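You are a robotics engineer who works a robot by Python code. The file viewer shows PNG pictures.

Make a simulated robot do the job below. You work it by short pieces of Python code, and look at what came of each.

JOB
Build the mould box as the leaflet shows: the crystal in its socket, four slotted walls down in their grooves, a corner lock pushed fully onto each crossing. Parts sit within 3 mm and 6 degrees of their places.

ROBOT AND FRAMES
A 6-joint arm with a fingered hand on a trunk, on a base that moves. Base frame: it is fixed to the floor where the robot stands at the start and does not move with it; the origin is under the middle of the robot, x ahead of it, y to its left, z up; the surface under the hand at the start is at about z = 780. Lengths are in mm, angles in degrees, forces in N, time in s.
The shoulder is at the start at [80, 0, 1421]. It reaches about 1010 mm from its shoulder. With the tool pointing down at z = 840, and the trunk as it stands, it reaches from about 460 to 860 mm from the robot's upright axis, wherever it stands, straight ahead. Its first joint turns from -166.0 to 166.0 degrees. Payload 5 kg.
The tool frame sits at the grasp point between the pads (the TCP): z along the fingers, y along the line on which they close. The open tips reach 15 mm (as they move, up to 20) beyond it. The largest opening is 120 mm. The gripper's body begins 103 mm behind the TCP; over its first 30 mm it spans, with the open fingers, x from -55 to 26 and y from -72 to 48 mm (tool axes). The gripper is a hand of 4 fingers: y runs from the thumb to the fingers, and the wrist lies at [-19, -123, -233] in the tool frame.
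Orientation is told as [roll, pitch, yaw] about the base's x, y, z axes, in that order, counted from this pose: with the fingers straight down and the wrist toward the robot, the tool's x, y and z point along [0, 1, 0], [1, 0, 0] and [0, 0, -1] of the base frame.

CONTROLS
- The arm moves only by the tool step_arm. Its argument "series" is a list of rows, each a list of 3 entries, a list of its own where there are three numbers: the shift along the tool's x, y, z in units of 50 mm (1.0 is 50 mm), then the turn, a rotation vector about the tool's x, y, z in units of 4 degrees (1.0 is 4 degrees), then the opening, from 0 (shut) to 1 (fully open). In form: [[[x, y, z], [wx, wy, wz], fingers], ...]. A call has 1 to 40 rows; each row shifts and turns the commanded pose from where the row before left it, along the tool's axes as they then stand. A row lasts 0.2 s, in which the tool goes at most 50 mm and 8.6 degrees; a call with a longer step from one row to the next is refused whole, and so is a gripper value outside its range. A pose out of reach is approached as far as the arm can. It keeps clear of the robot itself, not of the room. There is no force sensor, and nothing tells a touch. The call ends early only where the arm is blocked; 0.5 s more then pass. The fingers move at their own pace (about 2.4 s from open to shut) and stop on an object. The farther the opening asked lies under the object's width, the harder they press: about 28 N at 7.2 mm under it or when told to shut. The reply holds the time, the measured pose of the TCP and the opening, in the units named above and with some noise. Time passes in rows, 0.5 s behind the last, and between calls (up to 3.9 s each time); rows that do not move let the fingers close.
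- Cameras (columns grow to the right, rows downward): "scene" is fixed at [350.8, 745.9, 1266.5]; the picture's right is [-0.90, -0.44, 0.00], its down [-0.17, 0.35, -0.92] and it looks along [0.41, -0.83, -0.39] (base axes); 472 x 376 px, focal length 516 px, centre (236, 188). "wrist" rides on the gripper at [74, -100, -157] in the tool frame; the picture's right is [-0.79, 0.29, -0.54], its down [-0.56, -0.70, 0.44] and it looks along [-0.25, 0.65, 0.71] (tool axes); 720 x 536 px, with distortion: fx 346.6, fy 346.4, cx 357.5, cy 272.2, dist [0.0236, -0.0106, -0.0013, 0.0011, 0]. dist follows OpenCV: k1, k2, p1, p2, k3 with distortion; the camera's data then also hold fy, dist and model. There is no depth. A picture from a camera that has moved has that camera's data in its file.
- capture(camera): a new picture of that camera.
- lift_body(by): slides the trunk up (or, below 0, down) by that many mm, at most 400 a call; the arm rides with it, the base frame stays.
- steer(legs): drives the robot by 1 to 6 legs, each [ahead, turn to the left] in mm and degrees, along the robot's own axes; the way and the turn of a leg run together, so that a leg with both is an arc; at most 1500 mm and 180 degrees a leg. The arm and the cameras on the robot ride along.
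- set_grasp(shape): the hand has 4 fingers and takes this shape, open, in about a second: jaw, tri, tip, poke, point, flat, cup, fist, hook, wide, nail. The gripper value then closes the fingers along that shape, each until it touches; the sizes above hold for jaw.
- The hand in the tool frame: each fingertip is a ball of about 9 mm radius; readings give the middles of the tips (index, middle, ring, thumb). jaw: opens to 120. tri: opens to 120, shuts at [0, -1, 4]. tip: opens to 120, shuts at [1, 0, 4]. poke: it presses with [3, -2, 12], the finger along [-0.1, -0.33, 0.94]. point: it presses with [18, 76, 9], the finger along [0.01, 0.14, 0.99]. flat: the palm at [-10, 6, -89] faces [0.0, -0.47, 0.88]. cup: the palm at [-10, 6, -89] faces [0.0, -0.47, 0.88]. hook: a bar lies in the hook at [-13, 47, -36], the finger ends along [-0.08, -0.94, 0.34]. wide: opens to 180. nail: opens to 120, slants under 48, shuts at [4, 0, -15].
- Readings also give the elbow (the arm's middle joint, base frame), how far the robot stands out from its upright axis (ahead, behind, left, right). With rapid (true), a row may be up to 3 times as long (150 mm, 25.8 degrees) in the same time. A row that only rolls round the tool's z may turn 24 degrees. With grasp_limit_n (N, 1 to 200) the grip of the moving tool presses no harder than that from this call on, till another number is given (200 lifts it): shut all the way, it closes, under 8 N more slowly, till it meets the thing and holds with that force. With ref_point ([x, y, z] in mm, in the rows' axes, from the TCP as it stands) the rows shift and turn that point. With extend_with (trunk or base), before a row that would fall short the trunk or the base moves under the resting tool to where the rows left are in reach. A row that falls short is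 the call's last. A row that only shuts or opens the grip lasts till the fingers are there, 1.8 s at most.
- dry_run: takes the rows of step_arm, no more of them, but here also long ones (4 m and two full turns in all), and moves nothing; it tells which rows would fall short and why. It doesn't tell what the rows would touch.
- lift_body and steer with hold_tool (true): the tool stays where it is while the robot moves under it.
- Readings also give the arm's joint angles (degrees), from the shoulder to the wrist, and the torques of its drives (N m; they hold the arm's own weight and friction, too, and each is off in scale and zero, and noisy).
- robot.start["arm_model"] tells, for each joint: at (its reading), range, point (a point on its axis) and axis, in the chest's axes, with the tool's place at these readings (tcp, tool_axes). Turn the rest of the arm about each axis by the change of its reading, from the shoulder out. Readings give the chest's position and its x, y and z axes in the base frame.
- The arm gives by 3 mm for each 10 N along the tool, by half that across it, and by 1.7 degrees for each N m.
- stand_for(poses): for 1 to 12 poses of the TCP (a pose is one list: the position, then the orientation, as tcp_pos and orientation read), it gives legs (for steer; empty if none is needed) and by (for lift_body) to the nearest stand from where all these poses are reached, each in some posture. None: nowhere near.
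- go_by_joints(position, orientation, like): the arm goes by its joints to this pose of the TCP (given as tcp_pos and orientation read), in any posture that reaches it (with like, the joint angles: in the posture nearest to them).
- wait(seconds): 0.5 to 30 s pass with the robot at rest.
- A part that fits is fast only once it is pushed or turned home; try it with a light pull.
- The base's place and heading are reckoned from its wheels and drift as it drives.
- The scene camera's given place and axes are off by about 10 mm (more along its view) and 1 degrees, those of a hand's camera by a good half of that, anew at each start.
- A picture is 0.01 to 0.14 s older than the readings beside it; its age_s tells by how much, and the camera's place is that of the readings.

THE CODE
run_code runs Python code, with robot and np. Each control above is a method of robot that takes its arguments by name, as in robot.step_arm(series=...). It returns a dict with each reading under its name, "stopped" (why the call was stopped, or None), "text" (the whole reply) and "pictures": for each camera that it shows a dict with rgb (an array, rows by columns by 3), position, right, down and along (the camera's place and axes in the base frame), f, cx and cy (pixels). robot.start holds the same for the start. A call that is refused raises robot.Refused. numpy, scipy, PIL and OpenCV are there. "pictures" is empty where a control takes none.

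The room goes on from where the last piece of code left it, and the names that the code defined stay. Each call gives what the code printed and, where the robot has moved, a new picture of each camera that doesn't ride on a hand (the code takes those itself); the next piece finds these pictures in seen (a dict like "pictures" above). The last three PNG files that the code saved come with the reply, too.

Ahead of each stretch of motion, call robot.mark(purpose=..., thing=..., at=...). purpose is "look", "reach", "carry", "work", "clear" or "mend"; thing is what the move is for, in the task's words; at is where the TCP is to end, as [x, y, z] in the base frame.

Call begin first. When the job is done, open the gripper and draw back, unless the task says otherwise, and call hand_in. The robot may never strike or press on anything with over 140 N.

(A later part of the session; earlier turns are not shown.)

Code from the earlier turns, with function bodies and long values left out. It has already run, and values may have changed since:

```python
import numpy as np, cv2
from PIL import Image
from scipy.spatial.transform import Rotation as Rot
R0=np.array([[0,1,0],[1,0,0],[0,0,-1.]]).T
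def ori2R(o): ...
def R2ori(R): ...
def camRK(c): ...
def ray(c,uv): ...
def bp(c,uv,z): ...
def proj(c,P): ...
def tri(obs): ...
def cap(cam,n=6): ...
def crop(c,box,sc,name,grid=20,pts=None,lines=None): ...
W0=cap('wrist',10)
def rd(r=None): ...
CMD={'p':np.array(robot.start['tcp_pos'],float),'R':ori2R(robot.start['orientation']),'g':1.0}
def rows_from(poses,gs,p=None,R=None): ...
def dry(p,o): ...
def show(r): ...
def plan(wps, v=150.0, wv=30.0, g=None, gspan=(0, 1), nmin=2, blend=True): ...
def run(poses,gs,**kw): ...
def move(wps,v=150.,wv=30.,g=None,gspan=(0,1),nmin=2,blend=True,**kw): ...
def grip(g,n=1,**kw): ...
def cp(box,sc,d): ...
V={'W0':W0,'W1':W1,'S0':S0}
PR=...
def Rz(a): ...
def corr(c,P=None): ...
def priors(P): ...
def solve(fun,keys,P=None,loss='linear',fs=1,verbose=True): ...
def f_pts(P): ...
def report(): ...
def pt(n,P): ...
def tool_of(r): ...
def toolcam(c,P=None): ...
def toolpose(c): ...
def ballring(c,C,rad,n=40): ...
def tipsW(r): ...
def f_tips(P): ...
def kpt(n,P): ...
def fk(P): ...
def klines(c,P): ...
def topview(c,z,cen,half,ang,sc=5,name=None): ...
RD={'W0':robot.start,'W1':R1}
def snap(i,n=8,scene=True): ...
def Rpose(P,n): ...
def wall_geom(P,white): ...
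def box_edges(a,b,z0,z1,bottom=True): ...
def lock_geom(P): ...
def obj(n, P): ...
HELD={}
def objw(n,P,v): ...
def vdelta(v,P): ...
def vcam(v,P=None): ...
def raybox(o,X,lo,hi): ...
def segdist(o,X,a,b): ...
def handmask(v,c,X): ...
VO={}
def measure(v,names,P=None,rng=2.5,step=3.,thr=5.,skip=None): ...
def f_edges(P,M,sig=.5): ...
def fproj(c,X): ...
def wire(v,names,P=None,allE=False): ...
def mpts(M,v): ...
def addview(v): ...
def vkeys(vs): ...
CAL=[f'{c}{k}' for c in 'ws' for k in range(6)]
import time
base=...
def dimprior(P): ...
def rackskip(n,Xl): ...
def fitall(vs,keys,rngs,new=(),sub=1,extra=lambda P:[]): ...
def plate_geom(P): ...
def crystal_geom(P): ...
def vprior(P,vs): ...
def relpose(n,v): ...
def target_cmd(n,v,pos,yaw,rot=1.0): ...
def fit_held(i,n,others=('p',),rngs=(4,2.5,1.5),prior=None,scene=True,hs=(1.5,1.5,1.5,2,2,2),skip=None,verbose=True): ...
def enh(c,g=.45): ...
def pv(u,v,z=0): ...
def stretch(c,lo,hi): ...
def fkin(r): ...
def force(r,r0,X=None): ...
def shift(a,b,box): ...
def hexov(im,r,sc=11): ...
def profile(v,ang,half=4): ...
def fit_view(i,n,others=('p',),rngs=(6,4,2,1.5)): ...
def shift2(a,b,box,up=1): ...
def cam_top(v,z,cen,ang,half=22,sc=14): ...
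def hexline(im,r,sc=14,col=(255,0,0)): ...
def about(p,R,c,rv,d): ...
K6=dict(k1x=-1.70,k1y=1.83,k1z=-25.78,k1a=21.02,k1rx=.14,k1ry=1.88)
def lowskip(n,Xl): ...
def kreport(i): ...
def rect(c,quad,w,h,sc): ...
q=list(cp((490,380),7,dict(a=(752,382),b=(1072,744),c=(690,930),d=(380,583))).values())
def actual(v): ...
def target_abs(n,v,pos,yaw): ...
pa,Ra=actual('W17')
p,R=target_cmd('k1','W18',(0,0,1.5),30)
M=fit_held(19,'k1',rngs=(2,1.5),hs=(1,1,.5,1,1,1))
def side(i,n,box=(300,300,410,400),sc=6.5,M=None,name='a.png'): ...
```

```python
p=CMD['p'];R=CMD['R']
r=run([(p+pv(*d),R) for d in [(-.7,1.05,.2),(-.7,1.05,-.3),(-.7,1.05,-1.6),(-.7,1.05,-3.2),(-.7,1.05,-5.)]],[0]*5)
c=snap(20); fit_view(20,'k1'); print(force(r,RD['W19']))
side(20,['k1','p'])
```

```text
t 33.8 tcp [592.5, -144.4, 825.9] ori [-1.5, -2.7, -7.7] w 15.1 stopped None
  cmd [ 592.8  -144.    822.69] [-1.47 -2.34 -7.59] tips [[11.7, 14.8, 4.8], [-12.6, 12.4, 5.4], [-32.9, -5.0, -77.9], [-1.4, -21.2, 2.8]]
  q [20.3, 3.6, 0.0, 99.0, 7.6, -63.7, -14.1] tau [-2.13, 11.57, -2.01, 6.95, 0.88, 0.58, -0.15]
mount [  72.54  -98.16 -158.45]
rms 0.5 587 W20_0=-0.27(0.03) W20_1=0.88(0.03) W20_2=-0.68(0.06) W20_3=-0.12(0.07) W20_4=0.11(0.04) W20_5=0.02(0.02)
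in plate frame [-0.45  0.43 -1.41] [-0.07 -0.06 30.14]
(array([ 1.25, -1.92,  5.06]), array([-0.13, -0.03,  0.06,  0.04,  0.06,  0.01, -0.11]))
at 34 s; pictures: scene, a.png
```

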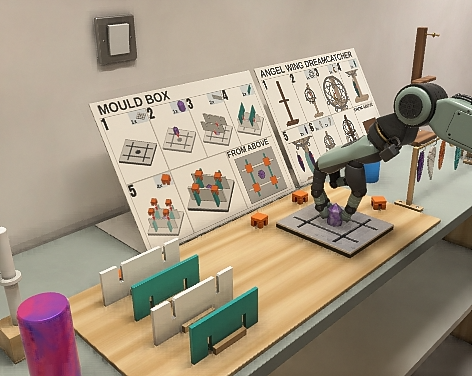

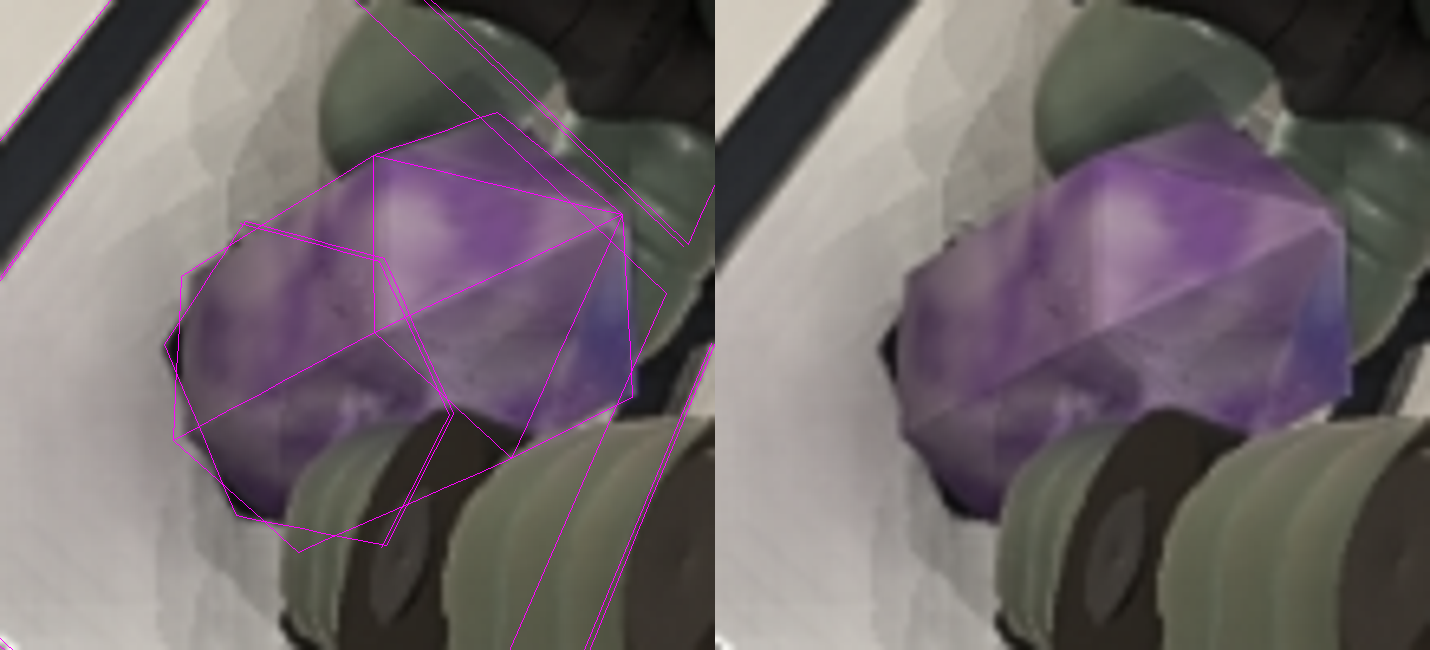

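```python
K19={k:PR[k] for k in K6}
def lowskip(n,Xl): return (Xl[:,2]<4.0) if n[0]=='k' else np.zeros(len(Xl),bool)
for i in (19,20):
    PR.update(K19)
    M=fit_held(i,'k1',rngs=(3,2,1.5),hs=(3,3,3,5,5,5),skip=lowskip,verbose=False); print([round(PR[k],2) for k in K6])
PR.update(K19)
_,_,Rk,tk=objw('k1',PR,'W19'); X0=tk+[0,0,36]
def track(i,ref=19):
    dw=shift2(f'W{ref}',f'W{i}',(352,324,392,350),2); ds=shift2(f'S{ref}',f'S{i}',(330,201,341,214),4)
    X,e=tri([(vcam(f'W{i}'),proj(vcam(f'W{ref}'),X0)[0]+dw),(vcam('S0'),proj(vcam('S0'),X0)[0]+ds)])
    print(i,dw,ds,Rz(PR['pa']).T@(X-X0),np.array(e))
track(20)
Image.fromarray(np.hstack([np.array(crop(V[v],(315,195,355,235),11,None,grid=0)) for v in ('S11','S19','S20')])).save('b.png')
crop(enh(V['W20'],.6),(310,305,410,395),12,'a.png',grid=0)
```

```text
W19p 595 0.14 | W19k1 76 0.15 | S19k1 29 0.22
in plate frame [ 0.09 -0.8   0.74] [ 0.12  0.41 29.91]
[-2.78, 2.91, -25.01, 19.25, 2.56, 2.3]
W20p 581 0.14 | W20k1 78 0.20 | S20k1 28 0.20
in plate frame [-0.25  0.43 -0.85] [ 0.09 -0.58 30.52]
[-2.14, 2.72, -24.56, 19.92, 2.46, 1.36]
20 [1.04 0.11] [0.08 1.05] [-0.89  0.83 -1.68] [0.01 0.  ]
at 34 s; pictures: b.png, a.png
```

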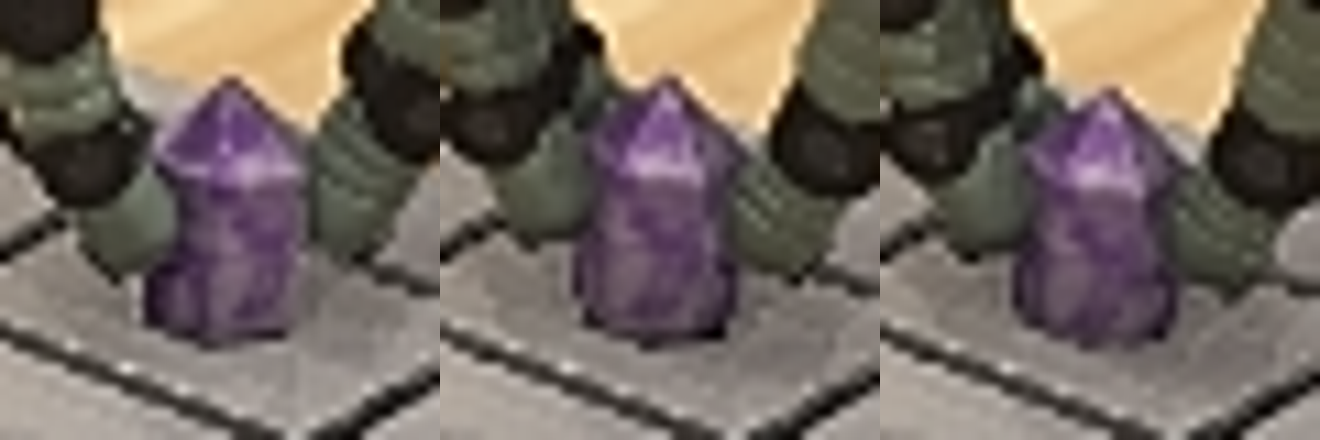

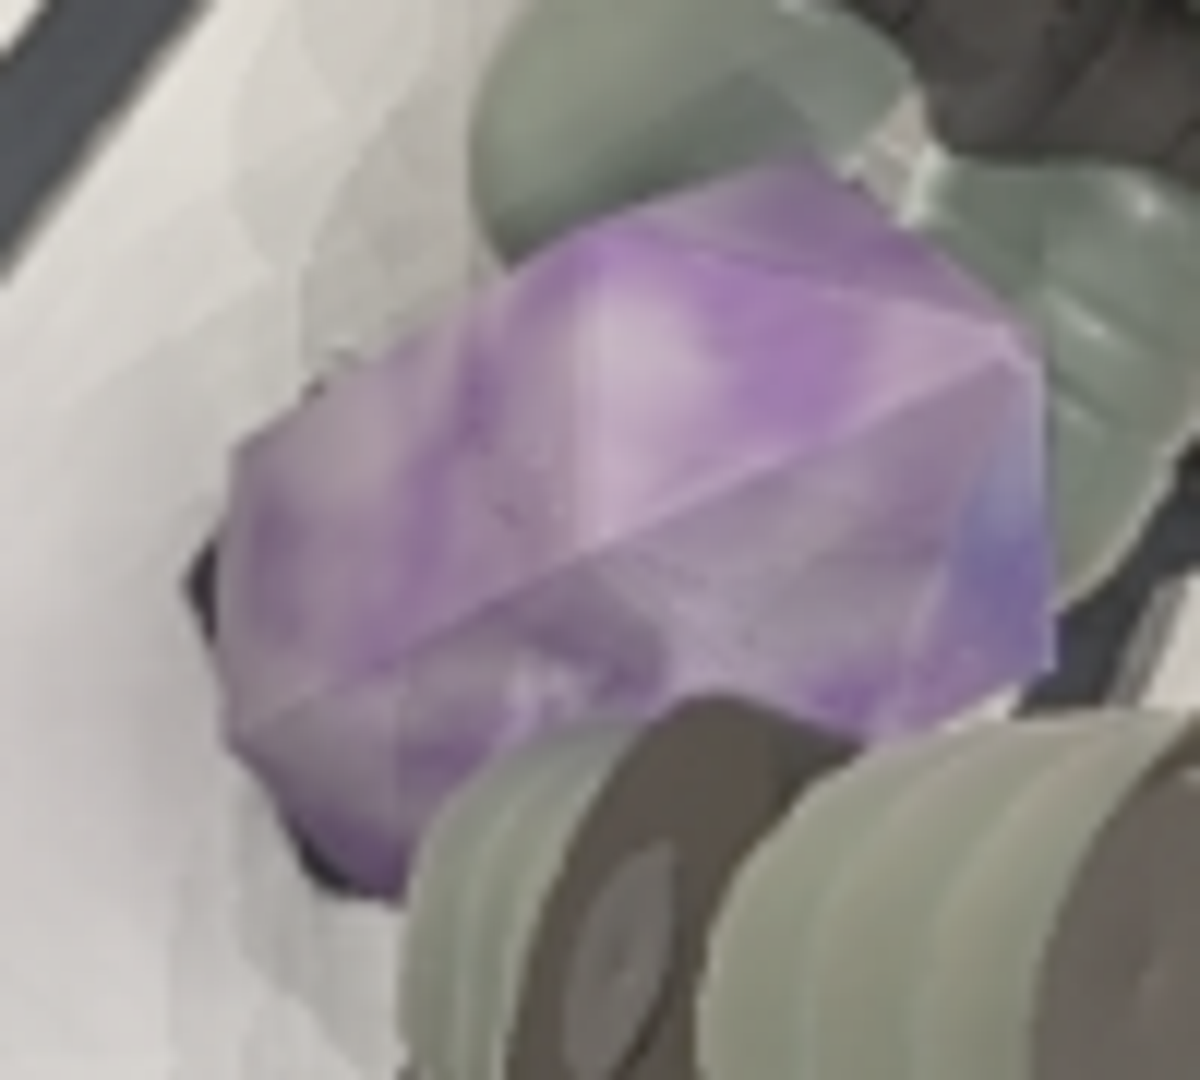

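```python
robot.mark(purpose='work',thing='crystal',at=[593,-144,822])
p=CMD['p'];R=CMD['R']
r=run([(p+pv(*d),R) for d in [(.5,-.8,-.5),(.6,-.9,-2.),(.5,-.8,-3.5),(.5,-.8,-4.5)]],[0]*4)
c=snap(21); fit_view(21,'k1'); print(force(r,RD['W19'])); track(21)
side(21,['k1','p'])
```

```text
t 34.7 tcp [593.8, -144.9, 824.0] ori [-1.4, -2.7, -7.6] w 15.4 stopped None
  cmd [ 593.02 -144.91  818.19] [-1.47 -2.34 -7.59] tips [[11.7, 14.8, 4.8], [-11.8, 12.3, 4.7], [-32.9, -5.0, -77.9], [-1.7, -22.0, 3.2]]
  q [20.4, 3.7, 0.0, 98.4, 7.9, -63.2, -14.3] tau [-1.24, 10.32, -1.99, 5.08, 0.21, 0.79, -0.3]
mount [  72.92  -99.11 -156.27]
rms 0.49 592 W21_0=-0.15(0.03) W21_1=0.90(0.03) W21_2=1.00(0.06) W21_3=-0.11(0.06) W21_4=0.09(0.04) W21_5=0.01(0.02)
in plate frame [ 0.28  0.46 -3.72] [-0.02 -0.13 30.21]
(array([-2.29, -0.39, 11.01]), array([-0.14, -0.34,  0.08,  0.17,  0.06,  0.04, -0.12]))
21 [ 0.87 -0.14] [-0.23  2.04] [-0.43  1.07 -3.8 ] [0.16 0.04]
at 35 s; pictures: scene, a.png
```

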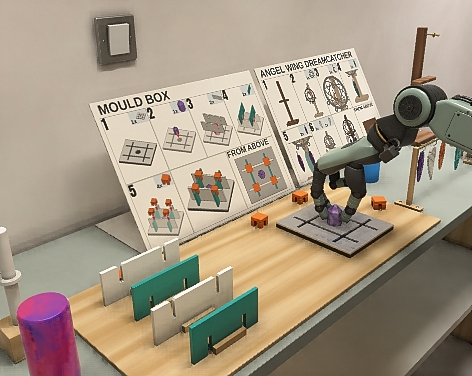

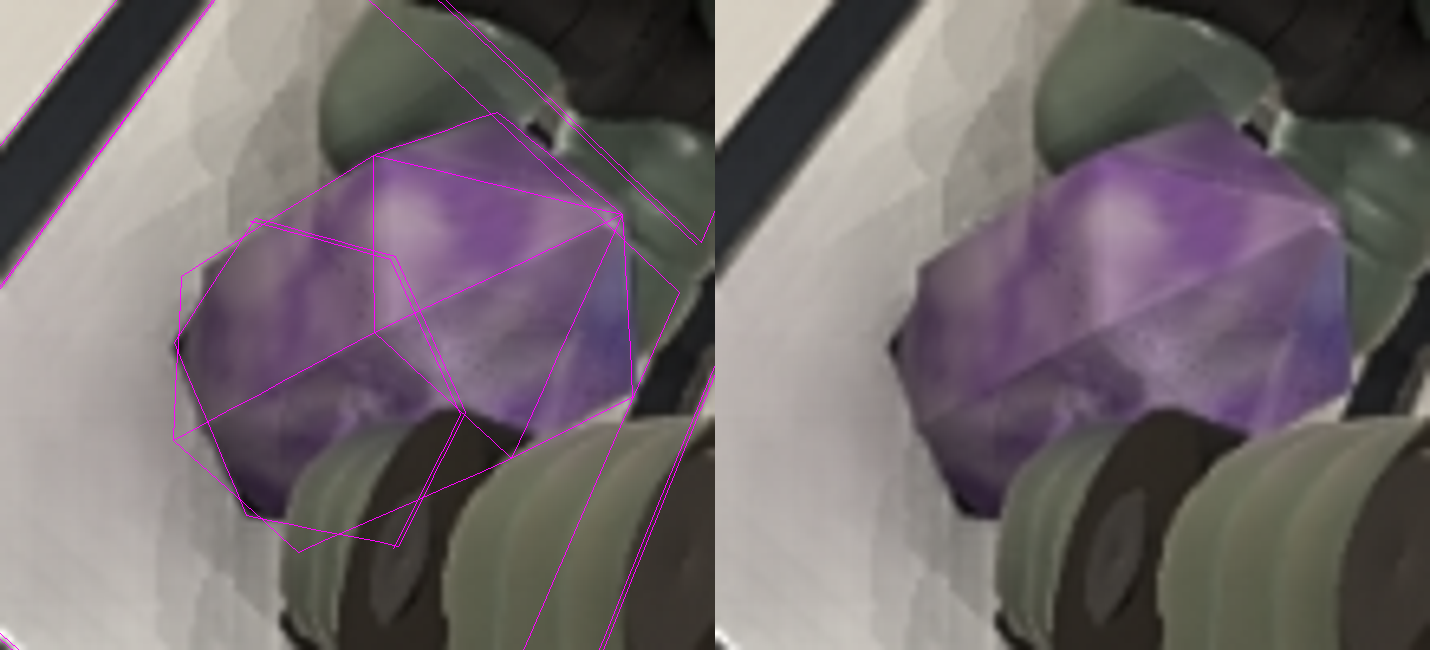

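```python
p=CMD['p'];R=CMD['R']
r=run([(p+pv(*d),R) for d in [(-.3,0,-1.5),(-.6,0,-3.),(-.8,0,-4.5)]],[0]*3)
c=snap(22); fit_view(22,'k1'); print(force(r,RD['W19'])); track(22)
side(22,['k1','p'])
```

```text
t 35.6 tcp [593.6, -145.1, 822.2] ori [-1.4, -3.0, -7.7] w 15.4 stopped None
  cmd [ 592.26 -144.66  813.69] [-1.47 -2.34 -7.59] tips [[11.7, 14.8, 4.8], [-11.8, 12.3, 4.7], [-32.9, -5.0, -77.9], [-0.3, -21.5, 2.1]]
  q [20.4, 3.6, 0.0, 98.2, 8.0, -62.7, -14.4] tau [-0.98, 6.53, -2.04, 2.9, -0.05, -0.06, -0.34]
mount [  73.1   -99.28 -157.14]
rms 0.5 594 W22_0=0.46(0.03) W22_1=0.58(0.03) W22_2=0.72(0.06) W22_3=-0.08(0.06) W22_4=-0.01(0.04) W22_5=-0.06(0.02)
in plate frame [ 0.5   0.46 -5.17] [-0.09 -0.39 30.17]
(array([-0.94, -0.1 , 15.47]), array([-0.  , -0.92,  0.03,  0.39,  0.08,  0.11, -0.08]))
22 [ 2.53 -1.06] [-0.27  2.11] [-0.23  0.94 -4.05] [0.23 0.06]
at 36 s; pictures: scene, a.png
```

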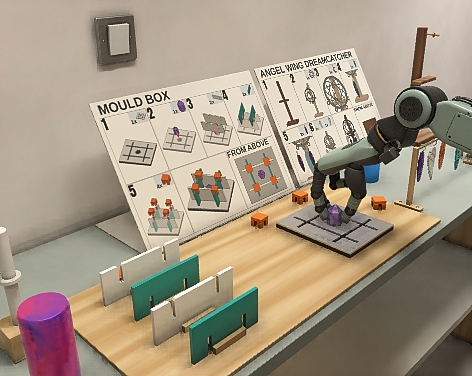

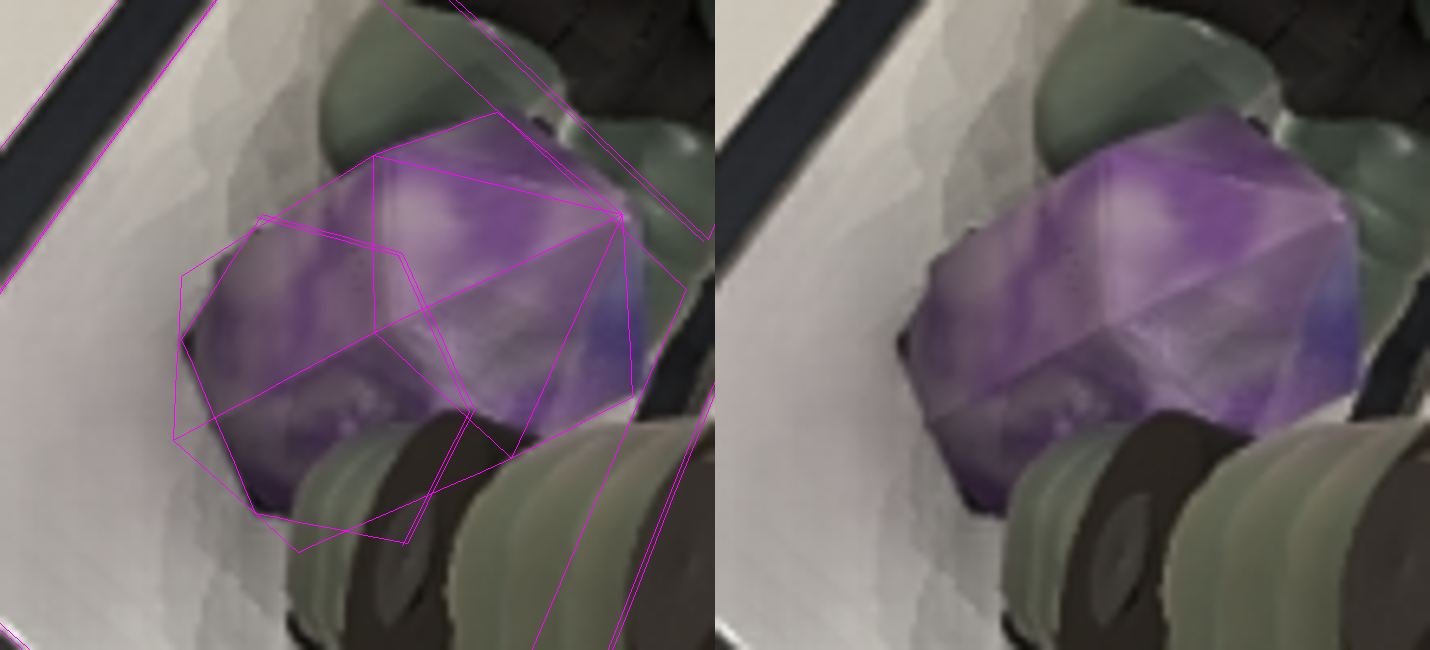

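```python
robot.mark(purpose='clear',thing='crystal',at=[596,-140,885])
pa,Ra=actual('W22'); R=CMD['R']; p=pa+[-.5,0,0]
poses=[(p+[0,0,-3],R),(p,R),(p+[0,0,.5],R),(p+[0,0,1],R),(p+[0,0,5],R),(p+[0,0,18],R)]
gs=[0,24/120,34/120,40/120,40/120,40/120]
# continue in the same flow to the wall
sv=dict(CMD); CMD.update(p=poses[-1][0],R=R,g=gs[-1])
yaw=PR['Ca']; tgt=np.array([PR['Cx'],PR['Cy'],PR['z0']+PR['H']-11+4.7])
po2,gs2=plan([(p+[3,8,55],[0,0,-9]),([640,40,905],[0,0,-14]),(tgt+[-3,-12,52],[0,0,yaw]),(tgt+[0,0,28],[0,0,yaw])],v=190,g=30/120,gspan=(.3,.8))
CMD.update(sv)
r=run(poses+po2[:2],gs+gs2[:2]) if False else None
r=run(poses+po2[:1],gs+gs2[:1]) if False else None
r=run(poses+[(p+[1,2,42],R)],gs+[40/120])
robot.mark(purpose='reach',thing='white wall',at=[float(x) for x in tgt])
c=snap(23); VO['W23']=['p']
r=move([([625,-20,900],[0,0,-12]),(tgt+[-3,-14,50],[0,0,yaw]),(tgt+[0,0,25],[0,0,yaw])],v=190,g=30/120,gspan=(.2,.8))
c=snap(24); VO['W24']=list('ABCDb'); addview('W24')
crop(c,(0,0,720,536),2,'a.png',grid=50,lines=wire('W24',VO['W24']))
crop(V['S24'],(260,180,400,270),9,'b.png')
crop(V['W23'],(200,260,440,470),6,'c.png')
```

```text
t 38.4 tcp [594.6, -142.1, 866.2] ori [-1.5, -2.4, -7.5] w 39.5 stopped None
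  cmd [ 594.66 -142.3   863.79] [-1.47 -2.34 -7.59] tips [[11.0, 29.0, 4.8], [-11.6, 29.2, 5.7], [-33.2, -7.8, -66.1], [0.9, -30.1, 3.2]]
  q [19.9, 4.6, 0.0, 104.8, 7.0, -70.4, -12.8] tau [-0.77, 14.88, -2.15, 9.08, 0.51, 1.54, -0.16]
mount [  73.79 -100.65 -157.64]
t 41.3 tcp [690.5, 221.4, 865.6] ori [-0.2, 0.1, -18.5] w 28.2 stopped None
  cmd [691.38 222.28 866.83] [  0.    0.  -18.2] tips [[11.2, 24.1, 4.6], [-10.8, 23.9, 5.4], [-33.2, -7.8, -66.1], [0.0, -25.7, 3.8]]
  q [-26.4, 24.7, 0.0, 77.2, -26.0, -75.6, 45.4] tau [-0.87, 22.44, -1.96, 9.26, -0.78, 1.32, -0.21]
mount [  73.3   -98.49 -158.69]
at 41 s; pictures: scene, a.png, b.png, c.png
```

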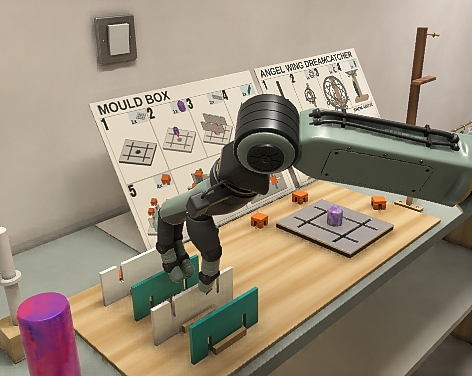

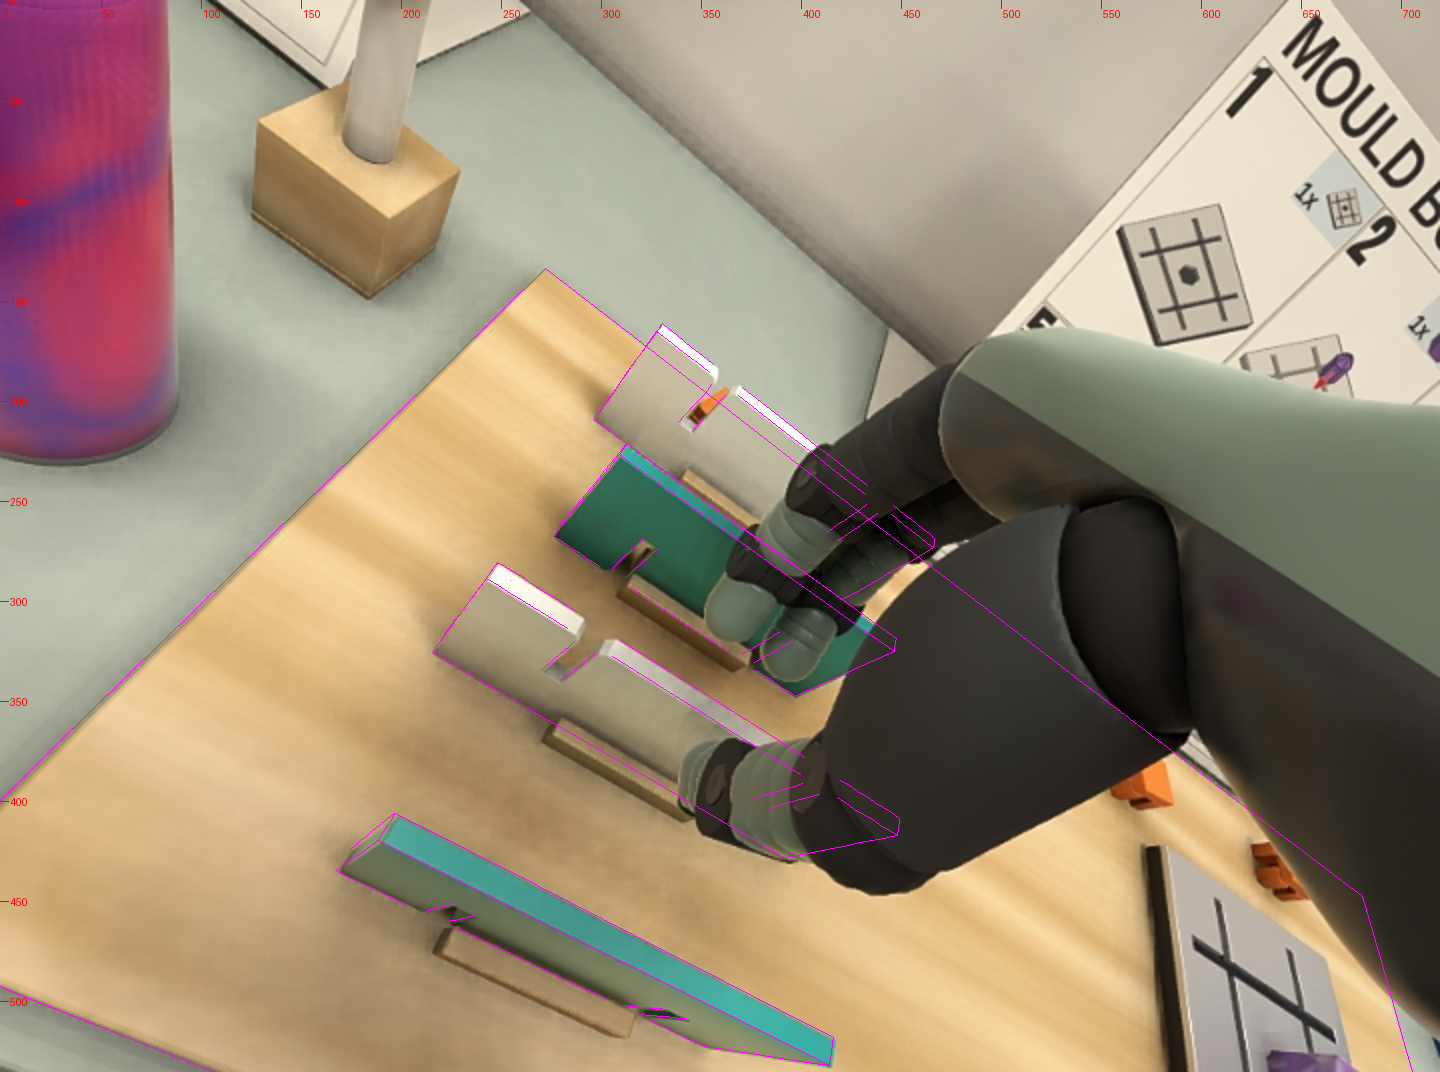

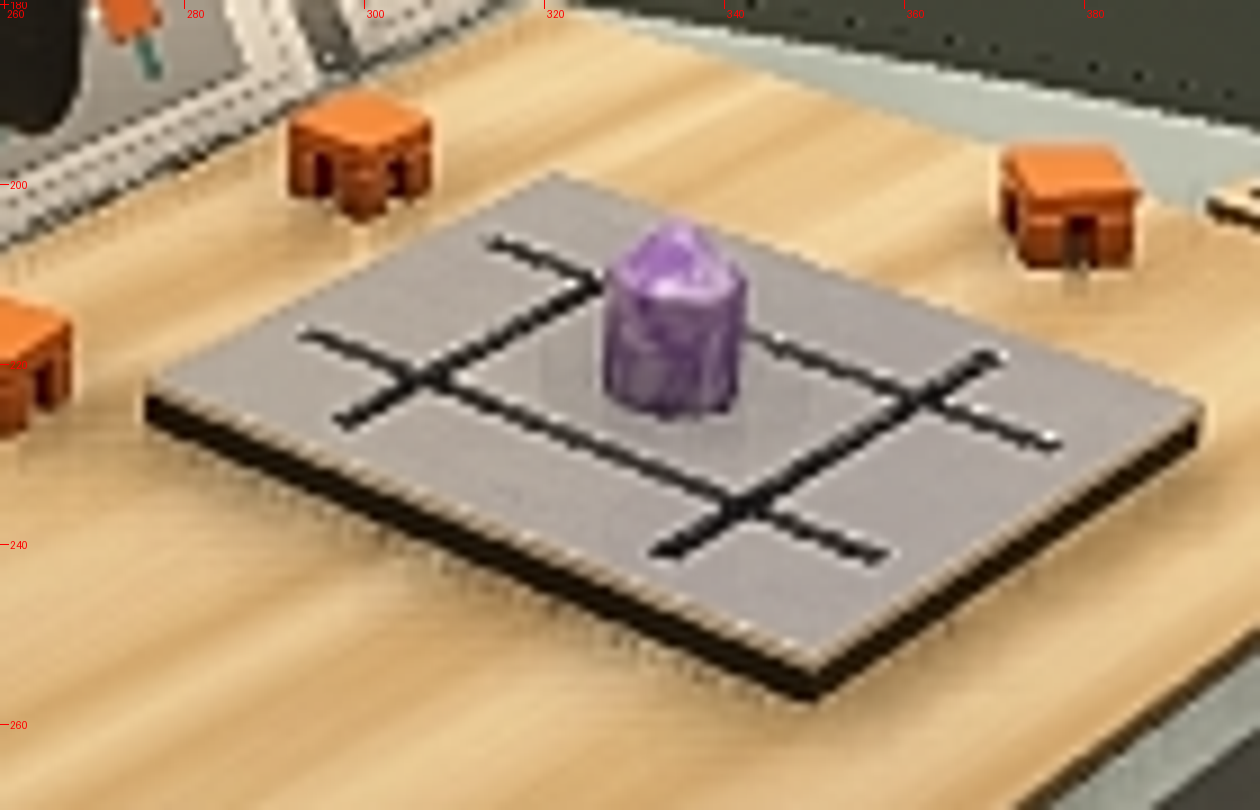

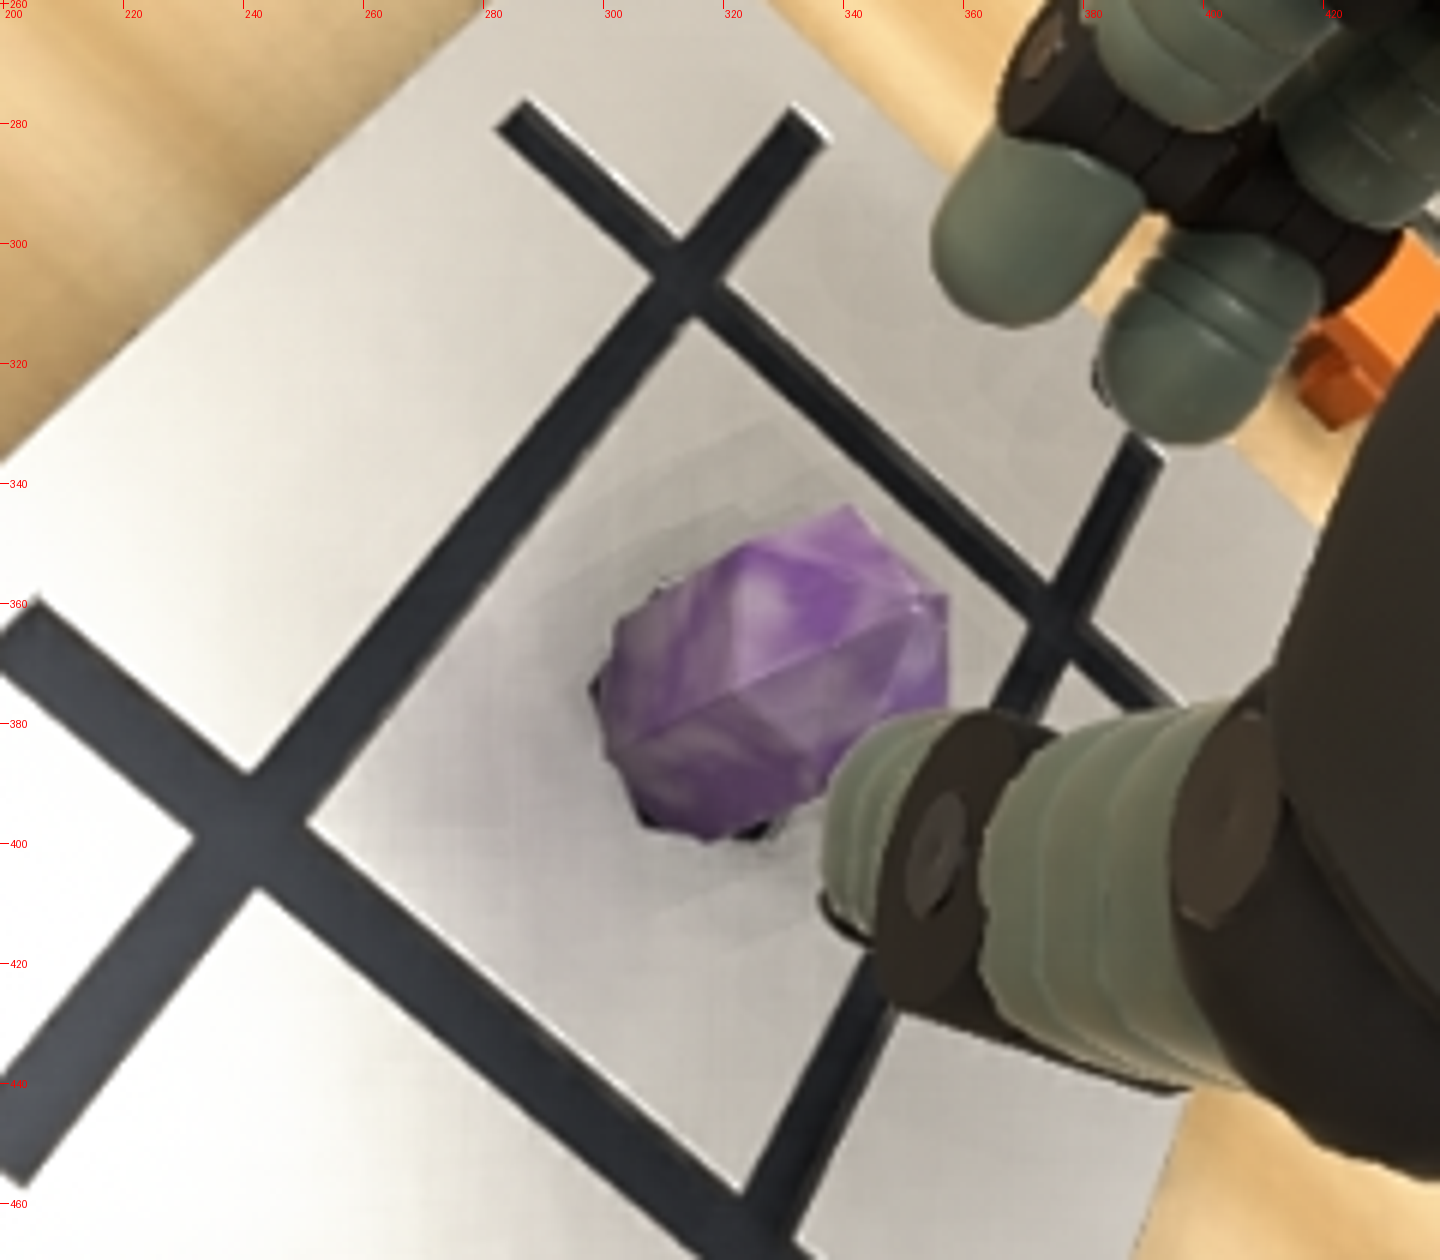

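```python
addview('W23')
PR.update(k2x=PR['px'],k2y=PR['py'],k2z=PR['z0']+PR['ph']-3.5,k2a=PR['pa']+30,k2rx=0.,k2ry=0.)
def fit_static(n,vs,others,keys=('x','y','z','a','rx','ry'),rngs=(3,2,1.5),skip=None,hs=None,newv=()):
    hk=[n+k for k in keys]; h0=np.array([PR[k] for k in hk]); hs=np.full(len(hk),5.) if hs is None else np.array(hs)
    for v in vs: VO[v]=list(dict.fromkeys(list(VO.get(v,[]))+list(others)+[n]))
    for v in newv:
        addview(v)
        for rng in (6,3,1.5):
            M=measure(v,list(others),rng=rng,step=3,skip=rackskip)
            solve(lambda P:np.r_[f_edges(P,M,.5),vprior(P,[v])],vkeys([v]),loss='soft_l1',verbose=False)
    for j,rng in enumerate(rngs):
        M=[m for v in vs for m in measure(v,[n],rng=rng if v[0]=='W' else min(rng,1.5),step=2. if v[0]=='W' else 1.5,skip=skip)]
        solve(lambda P:np.r_[f_edges(P,M,.5),(np.array([P[k] for k in hk])-h0)/hs],hk,loss='soft_l1',verbose=j==len(rngs)-1)
    print(' | '.join(f"{m[0]}{m[1]} {len(m[2])} {np.median(abs(f_edges(PR,[m],1))):.2f}" for m in M))
    print(n,'in plate frame',*relpose(n,vs[0])); return M
VO['S24']=['p']
M=fit_static('k2',['W23','S24'],['p'],skip=lambda n,X:X[:,2]<6,newv=['W23'])
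VO['W24']=list('ABCDbp'); VO['W5']=list('ABCDpb')+['k1']
for v in ('W6','W18'): VO[v]=list('ABCDpb')+['k1']
def fitall(vs,keys,rngs,new=(),extra=lambda P:[],excl=('k1','k2')):
    for i,rng in enumerate(rngs):
        M=[m for v in vs for m in measure(v,[n for n in VO[v] if n not in excl and n not in HELD.get(v,())],rng=rng if v in new else 1.5,skip=rackskip,step=5.)]
        s=solve(lambda P:np.r_[f_edges(P,M,.7),f_tips(P),priors(P),vprior(P,vs),dimprior(P),extra(P)],keys+vkeys(vs),loss='soft_l1',fs=.7,verbose=i==len(rngs)-1)
    return M
def vprior(P,vs): return np.array([P[f'{v}_{k}']/(.8 if k<3 else .12) for v in vs for k in range(6) if v[0]=='W'])
VS=['W0','W1','W2','W3','W5','W6','W18','W23','W24','S0']
base2=[k for k in base if k not in ('kr','kh','kH')]+['gd']
t0=time.time();M=fitall(VS,CAL+base2,(3,1.5),new=['W24']);print(time.time()-t0)
```

```text
rms 0.78 98 k2x=593.24(0.59) k2y=-142.27(0.57) k2z=796.81(0.95) k2a=10.81(0.51) k2rx=1.14(0.50) k2ry=0.17(0.35)
W23k2 92 0.18
k2 in plate frame [ 0.42  0.21 -4.89] [ 1.14  0.17 29.07]
rms 0.38 3793 w0=-6.79(1.00) w1=1.07(0.87) w2=4.73(1.63) w3=0.14(0.07) w4=-0.57(0.07) w5=0.00(0.08) s0=0.61(1.27) s1=-5.96(1.71) s2=-4.16(1.86) s3=-0.72(0.06) s4=-0.84(0.09) s5=0.65(0.06) z0=787.99(1.75) H=59.74(0.14) T=5.91(0.03) Lw=149.64(0.27) Lt=124.54(0.26) sw=6.75(0.12) gu=83.73(0.16) gv=65.70(0.14) pu=172.49(0.49) pv=148.46(0.30) ph=13.58(0.24) gw=7.52(0.06) glu=151.36(0.33) glv=126.32(0.37) hr=15.96(0.14) bu=303.70(0.48) bv=695.64(1.07) tz=-0.23(1.51) Ax=814.80(0.77) Ay=181.62(0.87) Aa=-18.27(0.09) Bx=753.09(0.76) By=201.84(0.87) Ba=-18.23(0.10) Cx=691.36(0.76) Cy=222.11(0.88) Ca=-18.10(0.11) Dx=629.46(0.77) Dy=242.43(0.91) Da=-18.26(0.10) kx=800.52(0.81) ky=31.32(0.85) ka=34.57(0.68) px=592.77(0.89) py=-142.59(0.90) pa=-18.26(0.10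) bx=661.52(0.79) by=6.96(0.85) ba=-18.28(0.09) gd=0.57(0.14) W0_0=-0.14(0.61) W0_1=-0.09(0.64) W0_2=0.30(0.65) W0_3=-0.01(0.10) W0_4=0.00(0.09) W0_5=-0.07(0.09) W1_0=-0.14(0.41) W1_1=-0.91(0.45) W1_2=-0.39(0.38) W1_3=0.03(0.06) W1_4=0.01(0.06) W1_5=0.03(0.06) W2_0=0.91(0.41) W2_1=0.08(0.46) W2_2=0.12(0.39) W2_3=-0.02(0.08) W2_4=0.04(0.07) W2_5=0.07(0.07) W3_0=-0.31(0.41) W3_1=-0.72(0.47) W3_2=0.02(0.38) W3_3=0.00(0.06) W3_4=-0.03(0.06) W3_5=-0.05(0.07) W5_0=-0.03(0.45) W5_1=0.34(0.51) W5_2=-0.11(0.37) W5_3=0.08(0.07) W5_4=-0.19(0.07) W5_5=0.06(0.06) W6_0=0.38(0.49) W6_1=0.68(0.59) W6_2=0.07(0.36) W6_3=-0.00(0.06) W6_4=-0.01(0.06) W6_5=0.08(0.06) W18_0=-0.59(0.45) W18_1=-0.38(0.46) W18_2=0.61(0.36) W18_3=0.05(0.07) W18_4=-0.02(0.07) W18_5=-0.19(0.07) W23_0=0.40(0.46) W23_1=-0.05(0.45) W23_2=-0.79(0.38) W23_3=-0.09(0.12) W23_4=0.02(0.09) W23_5=0.02(0.07) W24_0=-0.00(0.44) W24_1=0.71(0.51) W24_2=0.61(0.36) W24_3=0.01(0.06) W24_4=0.03(0.06) W24_5=-0.05(0.06)
20.10966181755066
at 41 s; pictures: none, as the robot has not moved
```

```python
def wall_grasp_pose(n): return np.array([PR[n+'x'],PR[n+'y'],PR['z0']+PR['H']-11+4.7]),PR[n+'a']
tgt,yaw=wall_grasp_pose('C')
poses,gs=plan([(tgt+[0,0,-.5],[0,0,yaw])],v=60,g=20/120)
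r=run(poses+[poses[-1]]*2,gs+[0,0],grasp_limit_n=26)
c=snap(25); VO['W25']=list('ABCDb')
crop(c,(180,220,480,480),5,'a.png',grid=20,lines=wire('W25','C')+[ballring(toolcam(c),t,9) for t in r['fingertips']])
```

```text
t 43.8 tcp [691.2, 220.6, 840.1] ori [-0.2, 0.0, -18.4] w 2.0 stopped None
  cmd [691.36 222.11 840.93] [  0.    0.  -18.1] tips [[11.7, 8.6, 4.0], [-10.1, 8.6, 4.1], [-33.2, -8.1, -69.6], [-0.7, -9.7, 2.5]]
  q [-26.3, 24.3, 0.0, 73.7, -26.5, -71.9, 47.1] tau [-1.14, 23.35, -1.73, 9.59, -0.94, 1.26, -0.14]
mount [  72.68  -99.5  -158.55]
at 44 s; pictures: scene, a.png
```

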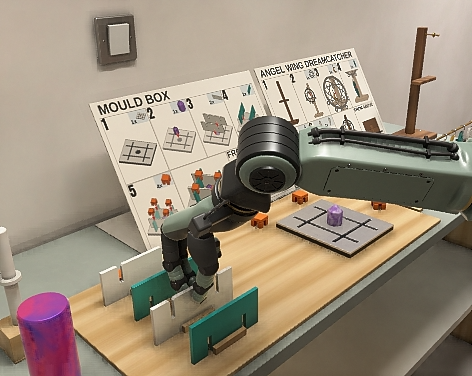

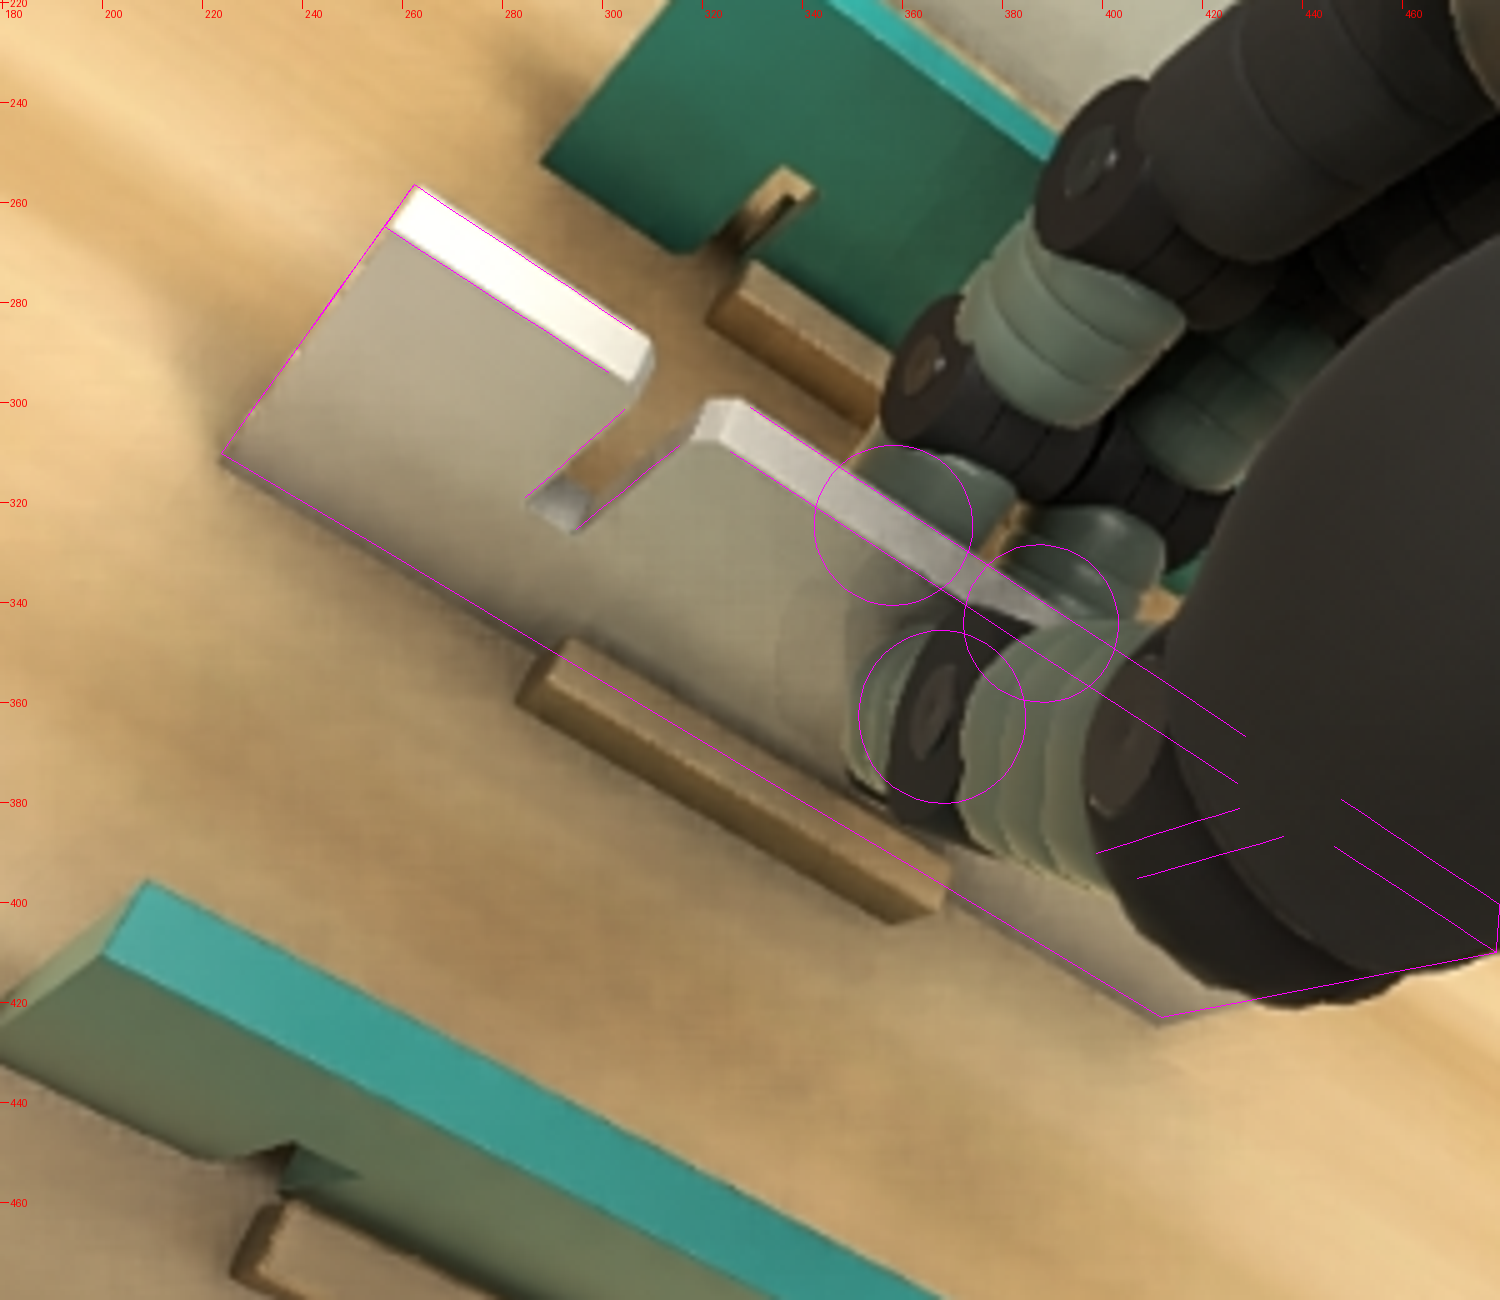

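```python
cs=vcam('S0'); print(bp(cs,[(369,178),(410,204),(412,138)],782))
def hold_init(n,src,v,others):
    addview(v)
    for rng in (5,3,1.5):
        M=measure(v,list(others),rng=rng,step=3,skip=rackskip)
        solve(lambda P:np.r_[f_edges(P,M,.5),vprior(P,[v])],vkeys([v]),loss='soft_l1',verbose=False)
    p,Rt=actual(v); Mh=Rt@R0.T; _,_,R,t=obj(src,PR); tl=Mh.T@(t-p); Rl=Mh.T@R
    rx,ry,a=Rot.from_matrix(Rl).as_euler('xyz',degrees=True)
    PR.update({n+'x':tl[0],n+'y':tl[1],n+'z':tl[2],n+'a':a,n+'rx':rx,n+'ry':ry}); print(n,tl,rx,ry,a)
def hand_for(n,pos,yaw):
    Rl=Rpose(PR,n); tl=np.array([PR[n+k] for k in 'xyz']); _,_,Rp,tp=obj('p',PR)
    Mh=Rp@Rz(yaw)@Rl.T; return tp+Rp@np.array(pos,float)-Mh@tl,Mh@R0
hold_init('C1','C','W25','ABDb')
pg,Rg=hand_for('C1',(0,PR['gv']/2,0),90); print(pg,R2ori(Rg))
robot.mark(purpose='carry',thing='white wall',at=[float(x) for x in pg+[0,0,-4]])
p0=CMD['p'];y0=PR['Ca']
wps=[(p0+[0,0,22],[0,0,y0]),(p0+pv(0,-8,62),[0,0,y0]),(p0+pv(-4,-70,85),[0,0,y0+8]),(pg+pv(0,70,75),[0,0,55]),(pg+pv(0,3,52),Rg),(pg+pv(0,0,14),Rg)]
poses,gs=plan(wps,v=150,wv=38); print(len(poses))
d=robot.dry_run(series=rows_from(poses,gs)); print(d['text'])
```

```text
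[[ 595.1  -445.01  782.  ]
 [ 478.58 -334.72  782.  ]
 [ 554.01 -808.52  782.  ]]
C1 [ -0.12   1.06 -53.69] 0.02117459465644791 -0.12074790209345454 0.2550711810902276
[ 604.12 -111.5   855.26] [-0.02  0.12 71.49]
18
every row is in reach
fingertips at the last pose, as now bent (base frame): [[596.0, -100.0, 866.0], [616.0, -107.0, 866.0], [632.0, -130.0, 940.0], [600.0, -122.0, 867.0]]
at 44 s; pictures: scene
```

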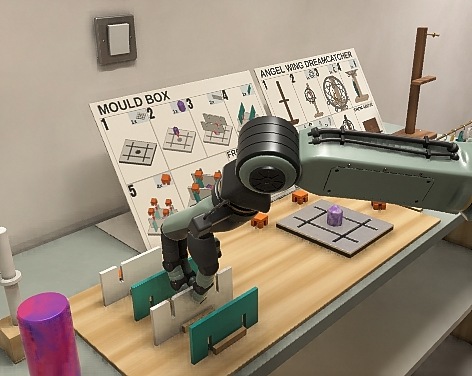

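```python
r=run(poses,gs)
c=snap(26)
VO['W26']=['p','k2','b']
fit_view(26,'C1',others=('p','k2'))
crop(c,(0,0,720,536),2,'a.png',grid=50,lines=wire('W26',['p','C1','k2']))
crop(V['S26'],(250,150,410,270),8,'b.png',lines=wire('S26',['C1']))
```

```text
t 47.9 tcp [604.0, -113.7, 868.0] ori [0.1, 0.2, 71.6] w 0.5 stopped None
  cmd [ 604.12 -111.5   869.26] [-0.02  0.12 71.49] tips [[11.7, 8.6, 3.5], [-8.0, 7.8, 3.8], [-32.5, -5.9, -77.9], [0.4, -11.0, 3.2]]
  q [25.0, 26.2, 0.0, 75.0, 37.7, -103.0, -88.3] tau [-1.57, 21.96, -2.21, 8.51, 1.46, -0.03, -0.13]
mount [  74.55 -100.08 -156.82]
rms 0.73 721 W26_0=0.93(0.07) W26_1=0.52(0.10) W26_2=-0.12(0.08) W26_3=0.34(0.09) W26_4=0.09(0.06) W26_5=0.01(0.02)
in plate frame [-0.42 31.67 11.69] [ 0.28 -0.39 90.24]
at 48 s; pictures: scene, a.png, b.png
```

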